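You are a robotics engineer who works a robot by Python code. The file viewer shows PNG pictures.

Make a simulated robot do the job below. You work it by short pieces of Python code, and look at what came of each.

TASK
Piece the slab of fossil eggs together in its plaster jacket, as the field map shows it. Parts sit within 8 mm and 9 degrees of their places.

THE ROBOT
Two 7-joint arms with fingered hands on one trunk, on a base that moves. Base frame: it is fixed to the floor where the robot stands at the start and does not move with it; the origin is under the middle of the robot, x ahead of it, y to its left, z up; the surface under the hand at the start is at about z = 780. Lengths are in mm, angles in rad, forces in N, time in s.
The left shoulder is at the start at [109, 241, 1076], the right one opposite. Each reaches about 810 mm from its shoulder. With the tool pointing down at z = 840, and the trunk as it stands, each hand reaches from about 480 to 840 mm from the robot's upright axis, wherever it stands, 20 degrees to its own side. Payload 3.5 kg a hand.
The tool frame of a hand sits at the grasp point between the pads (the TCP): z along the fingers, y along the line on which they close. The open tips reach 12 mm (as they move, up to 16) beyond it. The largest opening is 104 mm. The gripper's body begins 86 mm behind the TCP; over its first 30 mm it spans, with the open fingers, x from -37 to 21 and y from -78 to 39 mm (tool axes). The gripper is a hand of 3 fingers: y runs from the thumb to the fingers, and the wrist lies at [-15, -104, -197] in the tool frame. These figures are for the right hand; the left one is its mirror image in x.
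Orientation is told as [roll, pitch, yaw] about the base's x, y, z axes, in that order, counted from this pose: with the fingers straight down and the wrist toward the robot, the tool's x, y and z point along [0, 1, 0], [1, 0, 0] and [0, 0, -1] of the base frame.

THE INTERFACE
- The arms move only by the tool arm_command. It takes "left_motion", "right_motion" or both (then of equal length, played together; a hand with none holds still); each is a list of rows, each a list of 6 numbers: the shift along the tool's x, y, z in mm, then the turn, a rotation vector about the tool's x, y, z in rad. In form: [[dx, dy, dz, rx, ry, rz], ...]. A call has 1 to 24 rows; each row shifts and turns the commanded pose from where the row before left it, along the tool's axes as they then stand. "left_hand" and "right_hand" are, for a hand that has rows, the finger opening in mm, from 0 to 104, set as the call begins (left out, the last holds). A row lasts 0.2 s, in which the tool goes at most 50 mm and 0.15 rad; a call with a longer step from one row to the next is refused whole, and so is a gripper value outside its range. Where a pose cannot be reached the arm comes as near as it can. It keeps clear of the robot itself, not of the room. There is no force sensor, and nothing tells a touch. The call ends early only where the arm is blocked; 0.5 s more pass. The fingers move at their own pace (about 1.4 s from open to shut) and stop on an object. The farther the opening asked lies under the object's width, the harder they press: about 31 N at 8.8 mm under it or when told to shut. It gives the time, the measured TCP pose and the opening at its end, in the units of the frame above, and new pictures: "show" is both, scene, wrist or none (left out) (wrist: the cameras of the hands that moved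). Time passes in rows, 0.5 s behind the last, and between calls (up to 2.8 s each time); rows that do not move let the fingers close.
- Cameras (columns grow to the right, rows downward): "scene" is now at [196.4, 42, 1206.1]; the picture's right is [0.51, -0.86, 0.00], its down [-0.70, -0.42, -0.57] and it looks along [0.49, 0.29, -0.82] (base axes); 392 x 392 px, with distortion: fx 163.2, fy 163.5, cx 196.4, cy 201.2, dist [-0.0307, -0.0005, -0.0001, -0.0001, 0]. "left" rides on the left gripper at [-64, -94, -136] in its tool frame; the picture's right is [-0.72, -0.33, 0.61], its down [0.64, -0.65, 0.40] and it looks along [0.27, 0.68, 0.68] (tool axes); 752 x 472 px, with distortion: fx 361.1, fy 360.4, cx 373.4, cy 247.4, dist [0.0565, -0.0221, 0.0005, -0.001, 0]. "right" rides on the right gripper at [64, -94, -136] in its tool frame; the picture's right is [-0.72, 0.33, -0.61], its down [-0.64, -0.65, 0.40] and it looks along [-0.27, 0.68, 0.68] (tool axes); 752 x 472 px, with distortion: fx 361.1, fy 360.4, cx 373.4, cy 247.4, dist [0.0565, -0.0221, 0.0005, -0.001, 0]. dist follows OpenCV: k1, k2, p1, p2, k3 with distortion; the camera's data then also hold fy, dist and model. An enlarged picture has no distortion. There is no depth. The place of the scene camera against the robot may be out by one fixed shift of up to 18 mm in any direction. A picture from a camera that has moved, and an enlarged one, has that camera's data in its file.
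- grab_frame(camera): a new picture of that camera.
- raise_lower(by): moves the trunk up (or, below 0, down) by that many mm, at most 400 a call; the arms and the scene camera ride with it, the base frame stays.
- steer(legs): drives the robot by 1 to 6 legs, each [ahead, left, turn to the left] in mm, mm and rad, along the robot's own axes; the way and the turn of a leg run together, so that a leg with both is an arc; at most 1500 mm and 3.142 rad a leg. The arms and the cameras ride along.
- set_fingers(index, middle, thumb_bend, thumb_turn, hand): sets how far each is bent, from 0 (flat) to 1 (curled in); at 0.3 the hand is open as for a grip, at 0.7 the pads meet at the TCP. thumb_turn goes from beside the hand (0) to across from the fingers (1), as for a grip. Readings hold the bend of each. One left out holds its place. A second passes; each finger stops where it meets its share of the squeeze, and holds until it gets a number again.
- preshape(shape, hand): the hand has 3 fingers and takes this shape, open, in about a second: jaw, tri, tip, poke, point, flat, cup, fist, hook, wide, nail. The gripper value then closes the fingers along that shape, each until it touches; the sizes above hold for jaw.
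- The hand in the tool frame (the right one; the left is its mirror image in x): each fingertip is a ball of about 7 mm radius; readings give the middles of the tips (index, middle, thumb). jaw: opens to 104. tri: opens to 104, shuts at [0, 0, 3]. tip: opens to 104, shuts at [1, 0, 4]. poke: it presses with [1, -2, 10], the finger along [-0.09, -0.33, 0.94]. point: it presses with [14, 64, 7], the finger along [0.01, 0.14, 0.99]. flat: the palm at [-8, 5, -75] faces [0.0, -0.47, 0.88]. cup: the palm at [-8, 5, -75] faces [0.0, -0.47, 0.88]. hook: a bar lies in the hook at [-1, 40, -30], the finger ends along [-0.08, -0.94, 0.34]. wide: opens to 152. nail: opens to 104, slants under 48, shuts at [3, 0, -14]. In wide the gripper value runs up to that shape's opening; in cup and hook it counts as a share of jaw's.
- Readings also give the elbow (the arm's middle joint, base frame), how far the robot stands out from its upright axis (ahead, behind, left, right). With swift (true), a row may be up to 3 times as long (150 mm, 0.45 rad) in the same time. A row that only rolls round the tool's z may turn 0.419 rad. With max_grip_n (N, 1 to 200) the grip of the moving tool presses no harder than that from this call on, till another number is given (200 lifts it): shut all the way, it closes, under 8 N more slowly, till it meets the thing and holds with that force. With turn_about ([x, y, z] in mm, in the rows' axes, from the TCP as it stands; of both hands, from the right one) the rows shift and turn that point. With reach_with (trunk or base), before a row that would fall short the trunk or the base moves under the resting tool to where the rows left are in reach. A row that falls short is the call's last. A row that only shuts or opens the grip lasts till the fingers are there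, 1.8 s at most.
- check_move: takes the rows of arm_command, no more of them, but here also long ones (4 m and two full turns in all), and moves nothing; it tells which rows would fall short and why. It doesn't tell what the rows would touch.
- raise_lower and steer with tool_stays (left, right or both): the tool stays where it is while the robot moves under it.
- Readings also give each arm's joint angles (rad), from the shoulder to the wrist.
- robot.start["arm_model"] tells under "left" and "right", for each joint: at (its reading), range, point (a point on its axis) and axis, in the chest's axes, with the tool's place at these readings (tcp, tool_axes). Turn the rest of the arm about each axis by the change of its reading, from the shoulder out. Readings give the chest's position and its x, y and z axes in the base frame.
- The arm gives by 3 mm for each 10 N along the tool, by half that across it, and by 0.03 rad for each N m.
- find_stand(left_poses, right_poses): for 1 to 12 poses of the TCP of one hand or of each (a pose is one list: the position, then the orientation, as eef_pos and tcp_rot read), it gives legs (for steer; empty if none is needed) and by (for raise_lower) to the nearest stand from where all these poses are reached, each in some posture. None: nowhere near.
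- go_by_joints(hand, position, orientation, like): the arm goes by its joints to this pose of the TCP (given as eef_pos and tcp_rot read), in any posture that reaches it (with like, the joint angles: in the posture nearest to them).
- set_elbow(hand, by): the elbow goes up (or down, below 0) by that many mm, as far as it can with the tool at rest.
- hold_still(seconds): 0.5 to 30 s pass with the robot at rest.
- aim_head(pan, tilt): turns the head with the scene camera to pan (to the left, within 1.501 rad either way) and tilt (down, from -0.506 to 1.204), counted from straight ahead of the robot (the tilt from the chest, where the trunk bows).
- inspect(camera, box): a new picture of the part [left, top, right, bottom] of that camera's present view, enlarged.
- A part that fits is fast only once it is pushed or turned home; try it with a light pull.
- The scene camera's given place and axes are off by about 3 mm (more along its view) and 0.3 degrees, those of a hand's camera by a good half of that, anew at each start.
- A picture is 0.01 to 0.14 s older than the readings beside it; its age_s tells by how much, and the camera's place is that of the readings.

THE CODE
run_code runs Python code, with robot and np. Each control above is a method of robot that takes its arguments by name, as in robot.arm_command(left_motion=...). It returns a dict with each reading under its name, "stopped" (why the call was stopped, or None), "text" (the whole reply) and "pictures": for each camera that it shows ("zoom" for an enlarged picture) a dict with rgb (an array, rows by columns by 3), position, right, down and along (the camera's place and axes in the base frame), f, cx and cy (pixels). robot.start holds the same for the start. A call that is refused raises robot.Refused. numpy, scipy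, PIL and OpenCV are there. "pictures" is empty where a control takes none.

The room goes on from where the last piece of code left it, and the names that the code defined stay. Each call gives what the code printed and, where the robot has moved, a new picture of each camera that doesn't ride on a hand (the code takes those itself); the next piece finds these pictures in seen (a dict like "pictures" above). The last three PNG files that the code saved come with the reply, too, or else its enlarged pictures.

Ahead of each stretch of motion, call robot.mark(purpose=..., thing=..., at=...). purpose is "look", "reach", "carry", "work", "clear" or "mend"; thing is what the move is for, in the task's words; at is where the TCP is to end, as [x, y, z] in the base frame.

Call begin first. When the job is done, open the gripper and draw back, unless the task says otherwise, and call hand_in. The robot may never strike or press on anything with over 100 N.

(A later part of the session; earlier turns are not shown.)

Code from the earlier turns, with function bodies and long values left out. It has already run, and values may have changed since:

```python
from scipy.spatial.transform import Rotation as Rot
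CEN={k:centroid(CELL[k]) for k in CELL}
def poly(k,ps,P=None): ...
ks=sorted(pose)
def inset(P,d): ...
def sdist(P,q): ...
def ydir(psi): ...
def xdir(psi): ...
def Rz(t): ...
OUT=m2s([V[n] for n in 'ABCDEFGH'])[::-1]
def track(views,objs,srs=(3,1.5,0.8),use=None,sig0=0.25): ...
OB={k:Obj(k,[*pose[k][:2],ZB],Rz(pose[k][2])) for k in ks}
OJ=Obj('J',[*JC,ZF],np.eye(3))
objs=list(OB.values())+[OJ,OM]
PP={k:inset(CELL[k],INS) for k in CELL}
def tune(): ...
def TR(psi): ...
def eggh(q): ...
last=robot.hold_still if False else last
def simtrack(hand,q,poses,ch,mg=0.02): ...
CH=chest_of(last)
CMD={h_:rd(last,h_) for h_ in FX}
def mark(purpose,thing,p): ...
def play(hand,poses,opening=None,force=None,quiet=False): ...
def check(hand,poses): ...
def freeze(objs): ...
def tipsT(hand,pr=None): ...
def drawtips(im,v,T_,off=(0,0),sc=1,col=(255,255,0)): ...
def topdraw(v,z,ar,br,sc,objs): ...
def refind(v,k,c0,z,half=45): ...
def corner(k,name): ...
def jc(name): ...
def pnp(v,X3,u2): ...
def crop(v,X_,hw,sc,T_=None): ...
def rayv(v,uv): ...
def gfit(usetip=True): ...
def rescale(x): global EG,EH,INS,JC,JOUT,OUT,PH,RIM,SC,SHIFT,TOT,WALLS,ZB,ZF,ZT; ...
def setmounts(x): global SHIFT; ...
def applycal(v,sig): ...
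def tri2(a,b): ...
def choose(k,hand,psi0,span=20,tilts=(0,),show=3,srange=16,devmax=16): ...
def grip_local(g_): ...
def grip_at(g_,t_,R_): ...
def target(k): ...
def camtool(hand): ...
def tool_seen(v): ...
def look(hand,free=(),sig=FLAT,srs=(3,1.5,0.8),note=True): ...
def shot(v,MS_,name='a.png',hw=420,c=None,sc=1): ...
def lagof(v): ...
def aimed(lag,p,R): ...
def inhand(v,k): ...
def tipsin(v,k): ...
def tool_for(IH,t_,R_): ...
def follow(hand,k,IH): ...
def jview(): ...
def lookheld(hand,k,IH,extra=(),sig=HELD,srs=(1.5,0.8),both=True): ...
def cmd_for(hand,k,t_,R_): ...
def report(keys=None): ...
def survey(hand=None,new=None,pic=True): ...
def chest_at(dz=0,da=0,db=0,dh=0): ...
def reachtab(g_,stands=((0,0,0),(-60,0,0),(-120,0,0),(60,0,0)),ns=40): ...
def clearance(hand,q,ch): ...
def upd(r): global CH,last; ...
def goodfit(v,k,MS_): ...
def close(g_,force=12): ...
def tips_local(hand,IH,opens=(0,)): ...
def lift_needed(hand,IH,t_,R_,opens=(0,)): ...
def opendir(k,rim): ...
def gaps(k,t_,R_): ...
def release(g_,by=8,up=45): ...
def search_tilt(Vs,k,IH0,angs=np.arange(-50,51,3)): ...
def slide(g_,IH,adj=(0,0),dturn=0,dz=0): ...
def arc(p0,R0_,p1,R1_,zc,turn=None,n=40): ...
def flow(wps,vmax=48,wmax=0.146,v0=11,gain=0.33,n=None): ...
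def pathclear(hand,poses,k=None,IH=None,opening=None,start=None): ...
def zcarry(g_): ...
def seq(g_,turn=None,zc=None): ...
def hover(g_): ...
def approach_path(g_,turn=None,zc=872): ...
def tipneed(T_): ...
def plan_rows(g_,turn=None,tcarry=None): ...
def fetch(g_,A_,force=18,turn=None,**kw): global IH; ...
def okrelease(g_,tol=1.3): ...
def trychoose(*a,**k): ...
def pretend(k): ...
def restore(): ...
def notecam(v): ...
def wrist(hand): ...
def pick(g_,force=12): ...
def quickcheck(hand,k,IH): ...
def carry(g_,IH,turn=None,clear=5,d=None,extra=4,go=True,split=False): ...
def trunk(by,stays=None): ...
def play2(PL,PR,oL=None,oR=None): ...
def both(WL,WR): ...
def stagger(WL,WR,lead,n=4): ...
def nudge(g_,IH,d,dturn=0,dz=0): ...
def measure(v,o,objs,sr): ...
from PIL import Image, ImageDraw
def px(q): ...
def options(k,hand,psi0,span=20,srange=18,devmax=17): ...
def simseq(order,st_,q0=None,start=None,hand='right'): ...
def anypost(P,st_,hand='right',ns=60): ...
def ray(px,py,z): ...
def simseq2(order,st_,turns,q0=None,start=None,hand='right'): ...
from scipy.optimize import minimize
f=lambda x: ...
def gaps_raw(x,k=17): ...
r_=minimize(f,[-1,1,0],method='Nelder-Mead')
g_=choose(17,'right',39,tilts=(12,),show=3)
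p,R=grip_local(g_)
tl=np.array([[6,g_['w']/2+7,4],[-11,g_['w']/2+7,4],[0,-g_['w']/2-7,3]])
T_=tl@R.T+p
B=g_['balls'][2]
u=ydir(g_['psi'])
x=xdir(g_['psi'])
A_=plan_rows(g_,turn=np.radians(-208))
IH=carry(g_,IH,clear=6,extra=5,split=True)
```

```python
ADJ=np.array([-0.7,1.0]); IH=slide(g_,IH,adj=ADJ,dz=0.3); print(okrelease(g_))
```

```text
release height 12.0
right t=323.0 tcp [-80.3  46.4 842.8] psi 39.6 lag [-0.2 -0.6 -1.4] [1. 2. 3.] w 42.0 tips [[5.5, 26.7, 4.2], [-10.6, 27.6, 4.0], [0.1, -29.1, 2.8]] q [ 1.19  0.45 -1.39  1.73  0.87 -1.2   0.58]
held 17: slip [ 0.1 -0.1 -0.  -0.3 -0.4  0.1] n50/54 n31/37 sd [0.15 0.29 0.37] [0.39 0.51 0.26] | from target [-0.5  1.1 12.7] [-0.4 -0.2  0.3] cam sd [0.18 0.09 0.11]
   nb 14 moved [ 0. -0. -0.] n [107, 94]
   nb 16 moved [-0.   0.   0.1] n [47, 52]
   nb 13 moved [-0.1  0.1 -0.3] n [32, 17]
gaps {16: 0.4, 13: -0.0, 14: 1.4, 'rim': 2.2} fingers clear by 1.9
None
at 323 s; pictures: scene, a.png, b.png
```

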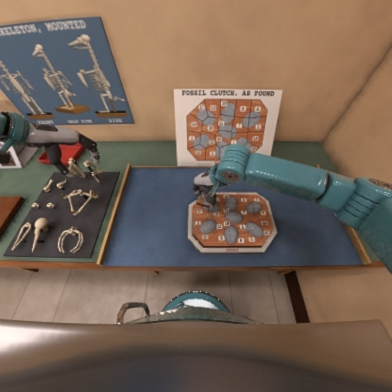

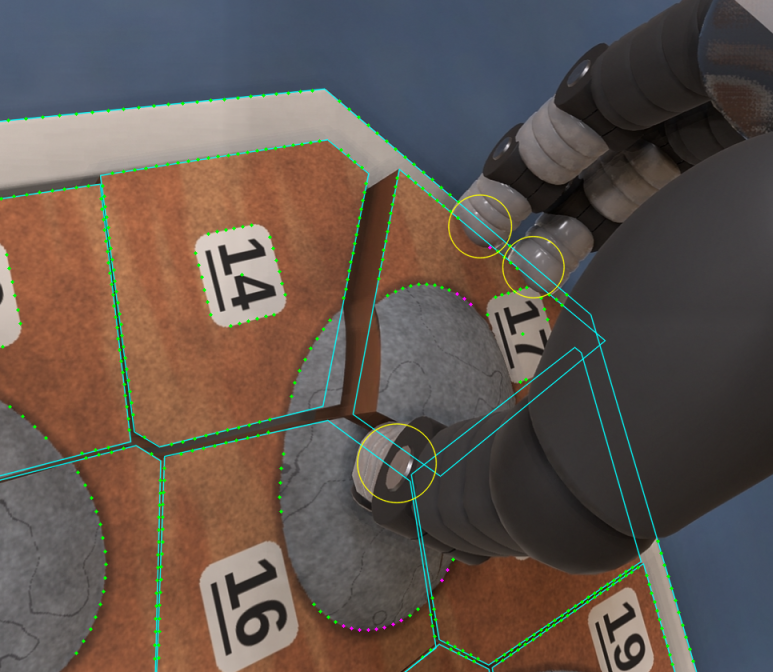

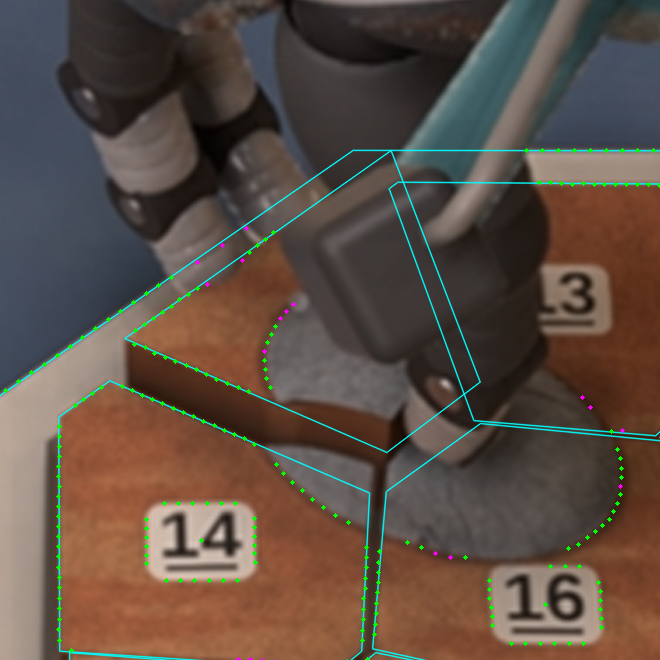

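```python
Vs,MS_=release(g_,by=6)
```

```text
20:(0.3,-0.1,-0.8°) 6:(0.4,-0.2,-0.0°) 1:(-0.1,0.3,0.1°) 7:(-0.4,0.1,-1.2°) 9:(-0.2,-0.1,0.1°) 11:(-0.1,1.2,0.1°) 15:(-0.7,0.4,0.5°) 18:(-0.1,0.4,-0.4°) 2:(0.4,-0.1,0.7°) 4:(-0.7,0.3,-0.6°) 8:(0.6,0.4,-0.1°) 19:(-0.2,1.7,-0.1°) 5:(-0.1,-0.3,-0.1°) 12:(0.2,1.0,-0.5°) 16:(0.0,0.7,-0.4°) 13:(-0.6,1.1,-0.2°) 10:(0.1,0.6,0.1°) 3:(-0.2,0.4,0.2°) 14:(-2.1,0.7,0.9°) 17:(-0.5,0.1,0.2°)
free fit of 17 [-0.8 -0.5  0.8] [-0.9  1.3  0.9] sd [0.17 0.29 0.38] [70, 85]
gaps {16: 0.1, 13: 0.3, 14: 0.5, 'rim': 2.9}
at 325 s; pictures: scene, b.png, a.png
```

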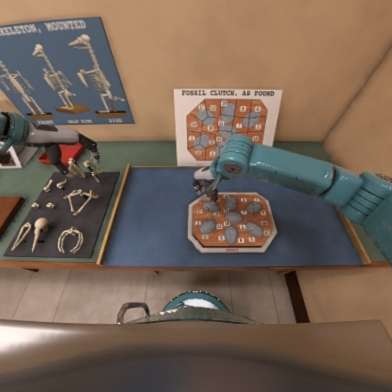

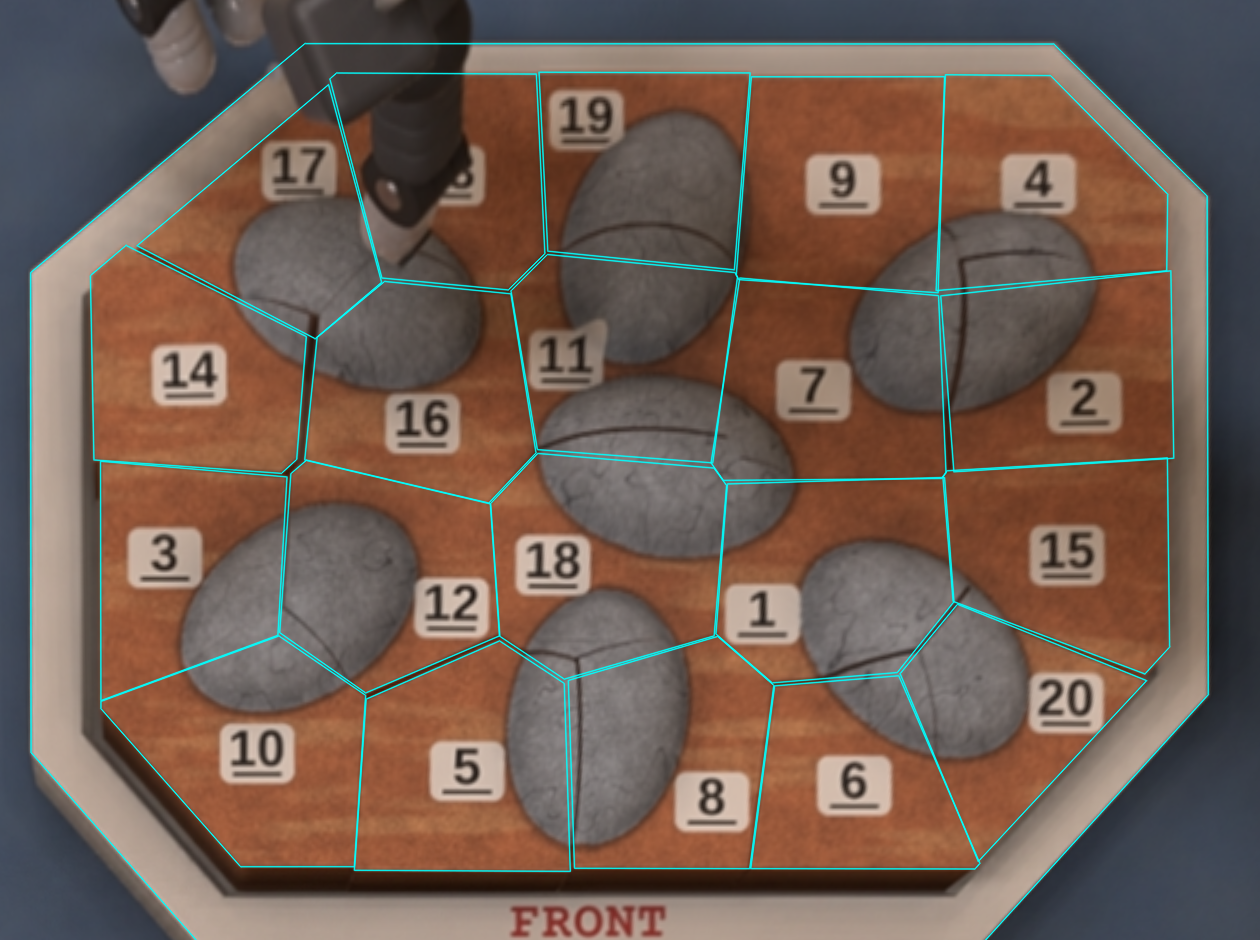

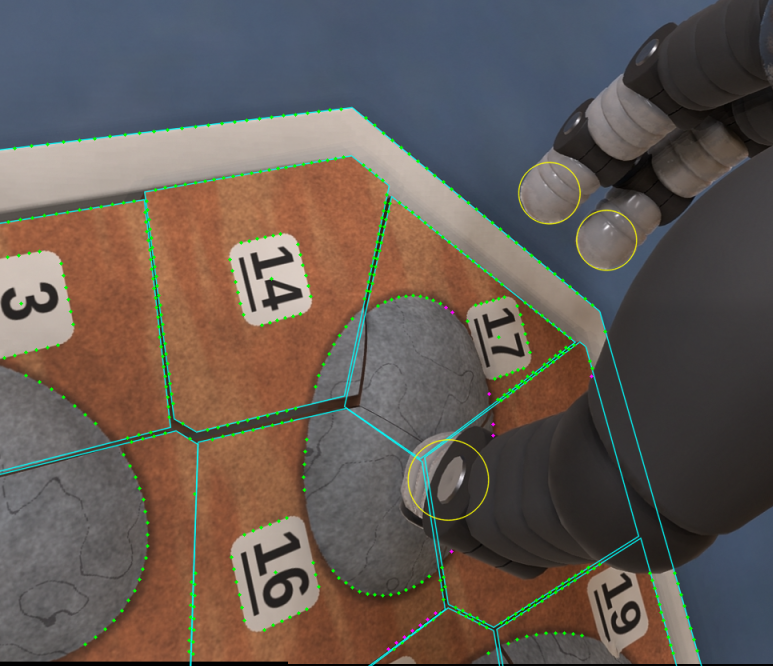

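```python
pw=np.array([270,0,960.]); P=flow(arc(*CMD['right'],pw,TR(np.radians(50)),960),v0=16,gain=0.5)
print(len(P),check('right',P),pathclear('right',P,opening=90)); ok,mm,Q=simtrack('right',[last['right_joint angles']],P,CH); print(ok,mm,clearance('right',Q[:,0],CH))
assert 'every row' in check('right',P) and clearance('right',Q[:,0],CH)['wall']>30
mark('clear','slab of fossil eggs',pw); play('right',P,opening=90)
Vs,MS_=survey(None)
vs=Vs[0]; v=wrist('right'); freeze(objs); track([vs,v],objs,srs=(3,1.5))
for k in ks: OB[k].prior([2,2,2,.05,.05,.05])
M=track([vs,v],objs,srs=(1.2,0.8))
for k in sorted(ks):
    o=OB[k]; nom=OJ.w(np.r_[CEN[k],0]); print(k,(o.t-nom).round(1),np.degrees(Rot.from_matrix(o.R@OJ.R.T).as_rotvec()).round(1),'sdz %.1f'%o.sd[2],[len(M[x,o]) for x in(vs,v)])
r=robot.inspect(camera='scene',box=[165,85,300,260]); Image.fromarray(r['pictures']['zoom']['rgb']).save('c.png')
r=robot.inspect(camera='scene',box=[172,85,286,170]); Image.fromarray(r['pictures']['zoom']['rgb']).resize((1000,int(1000*r['pictures']['zoom']['rgb'].shape[0]/r['pictures']['zoom']['rgb'].shape[1])),Image.LANCZOS).save('a.png')
```

```text
11 every row is in reach [(27.8, 17), (27.9, 14), (28.1, 13)]
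[ True] [0.41753509] {'table': 20.0, 'board': 181.0, 'back': 346.0, 'wall': 82.0}
right t=327.8 tcp [271.1  -2.2 959.5] psi 50.1 lag [ 1.1 -2.2 -0.5] [5. 3. 2.] w 89.7 tips [[5.7, 52.5, 3.6], [-10.7, 52.1, 3.9], [0.2, -52.8, 2.4]] q [ 1.08  1.56 -1.09  1.88  1.94 -0.91 -0.72]
20:(0.3,-0.1,-0.8°) 6:(0.4,-0.2,0.0°) 1:(-0.1,0.3,0.0°) 7:(-0.4,0.1,-1.5°) 9:(-0.1,-0.1,-0.0°) 11:(0.1,1.2,-0.3°) 15:(-0.7,0.3,0.5°) 18:(-0.1,0.6,-0.6°) 2:(0.5,0.0,0.6°) 4:(-0.6,0.2,-0.6°) 8:(0.5,0.5,-0.1°) 19:(-0.2,1.7,-0.1°) 5:(-0.2,-0.2,-0.2°) 12:(0.3,1.2,-1.0°) 16:(0.1,0.8,-0.5°) 13:(-0.3,1.2,-0.3°) 10:(0.1,0.8,0.1°) 3:(-0.2,0.7,0.0°) 14:(-2.1,0.8,0.8°) 17:(-0.4,0.2,-0.1°)
1 [ 0.8 -0.6  0.2] [-1.  -0.1 -0.2] sdz 0.3 [48, 64]
2 [ 1.  -0.9  0.2] [-0.7 -0.   0.5] sdz 0.1 [71, 95]
3 [ 1.4 -1.   1.2] [-0.8  0.8  0.1] sdz 0.2 [78, 19]
4 [-0.1 -0.8  0.2] [-0.3  0.4 -0.4] sdz 0.1 [66, 76]
5 [ 1.2 -0.9  0.5] [-0.1 -0.4 -0. ] sdz 0.1 [83, 57]
6 [ 1.2 -0.5  0.4] [-0.5 -0.3 -0.1] sdz 0.1 [70, 87]
7 [ 0.5 -0.8  0.2] [-1.2 -0.1 -0.1] sdz 0.1 [56, 71]
8 [ 1.7 -0.1  0.5] [ 0.4 -0.7 -0.2] sdz 0.1 [72, 96]
9 [ 1.  -0.9  0.2] [-0.1 -0.7 -0.5] sdz 0.1 [58, 62]
10 [2.1 0.  0.5] [-0.2 -1.3 -0.4] sdz 0.3 [103, 2]
11 [ 0.9 -0.7  0.1] [-1.2  0.5 -0.4] sdz 0.2 [49, 41]
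12 [1.7 0.1 0.3] [-0.2 -0.1 -0.8] sdz 0.1 [66, 69]
13 [ 1.3 -0.3  0.3] [-0.3 -0.5 -0.5] sdz 0.1 [62, 102]
14 [-0.5 -0.7  0.2] [-0.9  0.3  1.2] sdz 0.1 [93, 86]
15 [-0.2 -0.6  0.4] [-1.4  0.1  0.1] sdz 0.1 [69, 86]
16 [ 1.4 -1.   0.1] [-1.4 -0.2 -0.1] sdz 0.1 [55, 61]
17 [ 1.4 -1.2  0.3] [-0.2 -0.1 -0.1] sdz 0.1 [72, 71]
18 [ 1.1 -0.8  0.4] [-1.  -0.2 -0.1] sdz 0.1 [64, 62]
19 [ 1.1 -0.3  0.6] [-0.7 -0.7 -0.6] sdz 0.1 [71, 67]
20 [ 1.  -0.7  0.1] [-0.4 -0.8 -0.7] sdz 0.2 [73, 74]
at 328 s; pictures: scene, b.png, c.png, a.png
```

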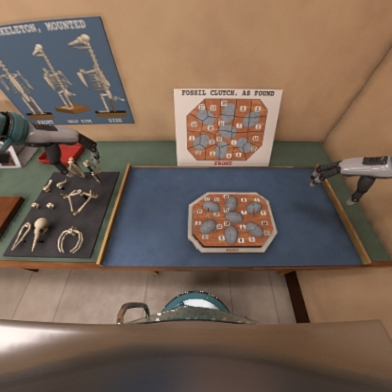

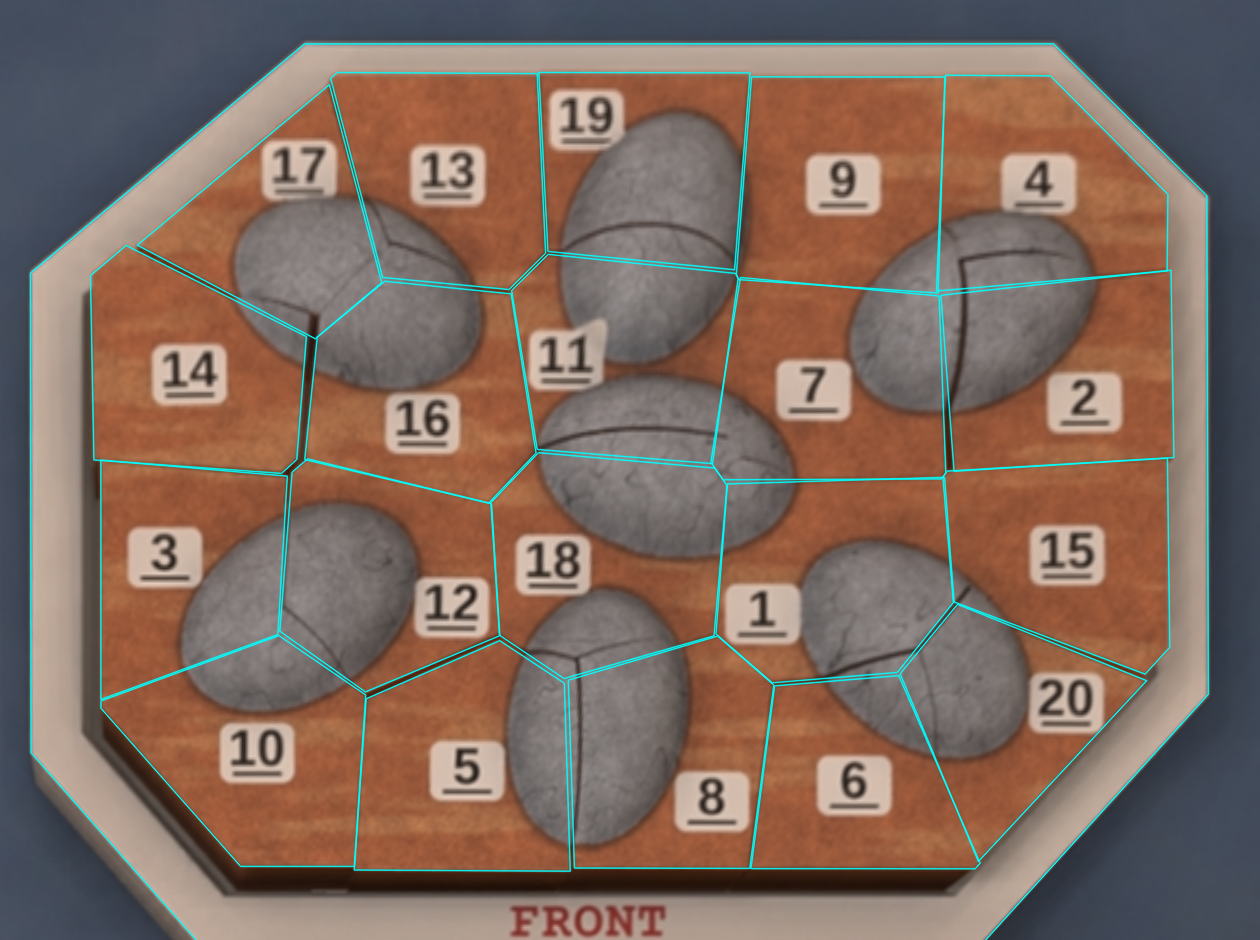

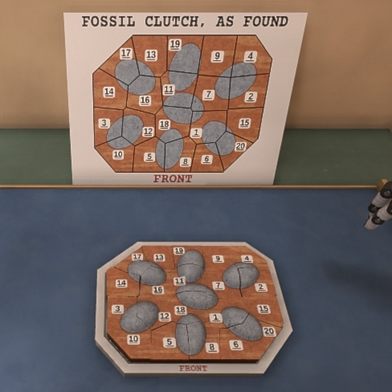

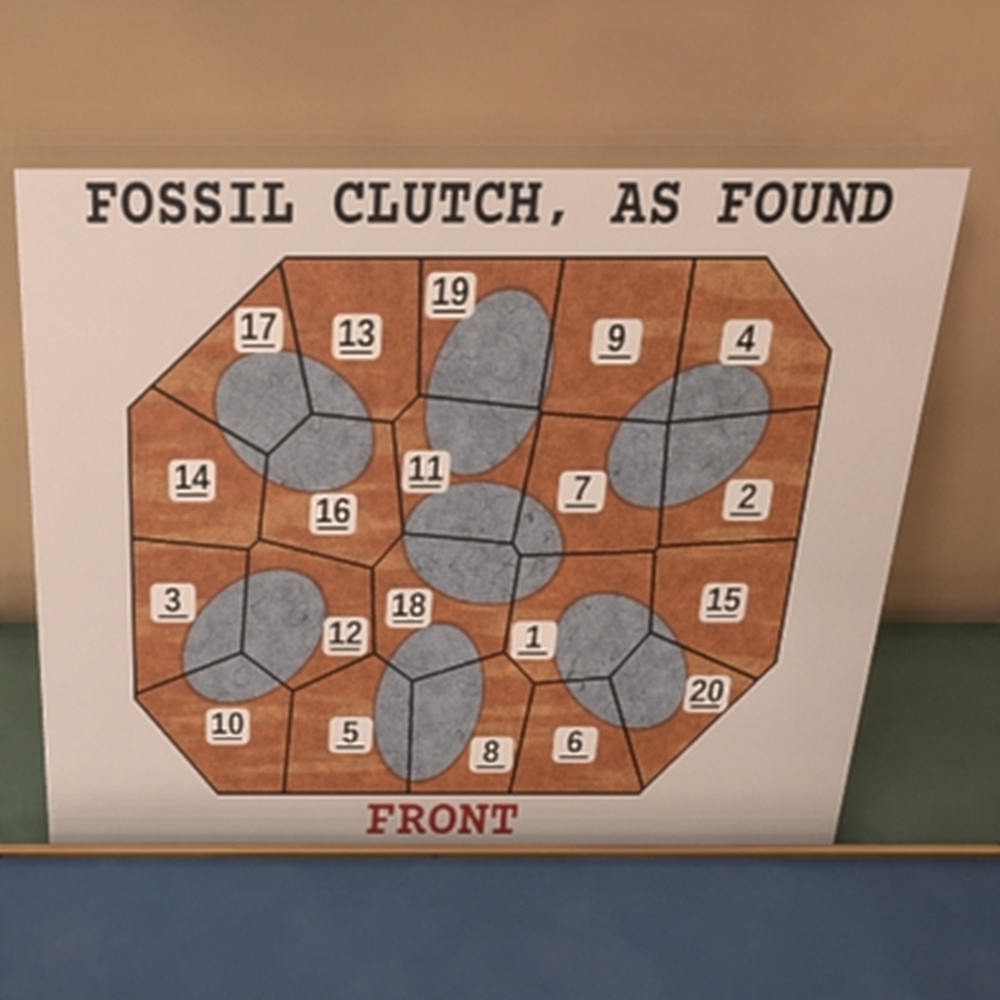

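Request:
hand_in()

```text
Handed in.
```

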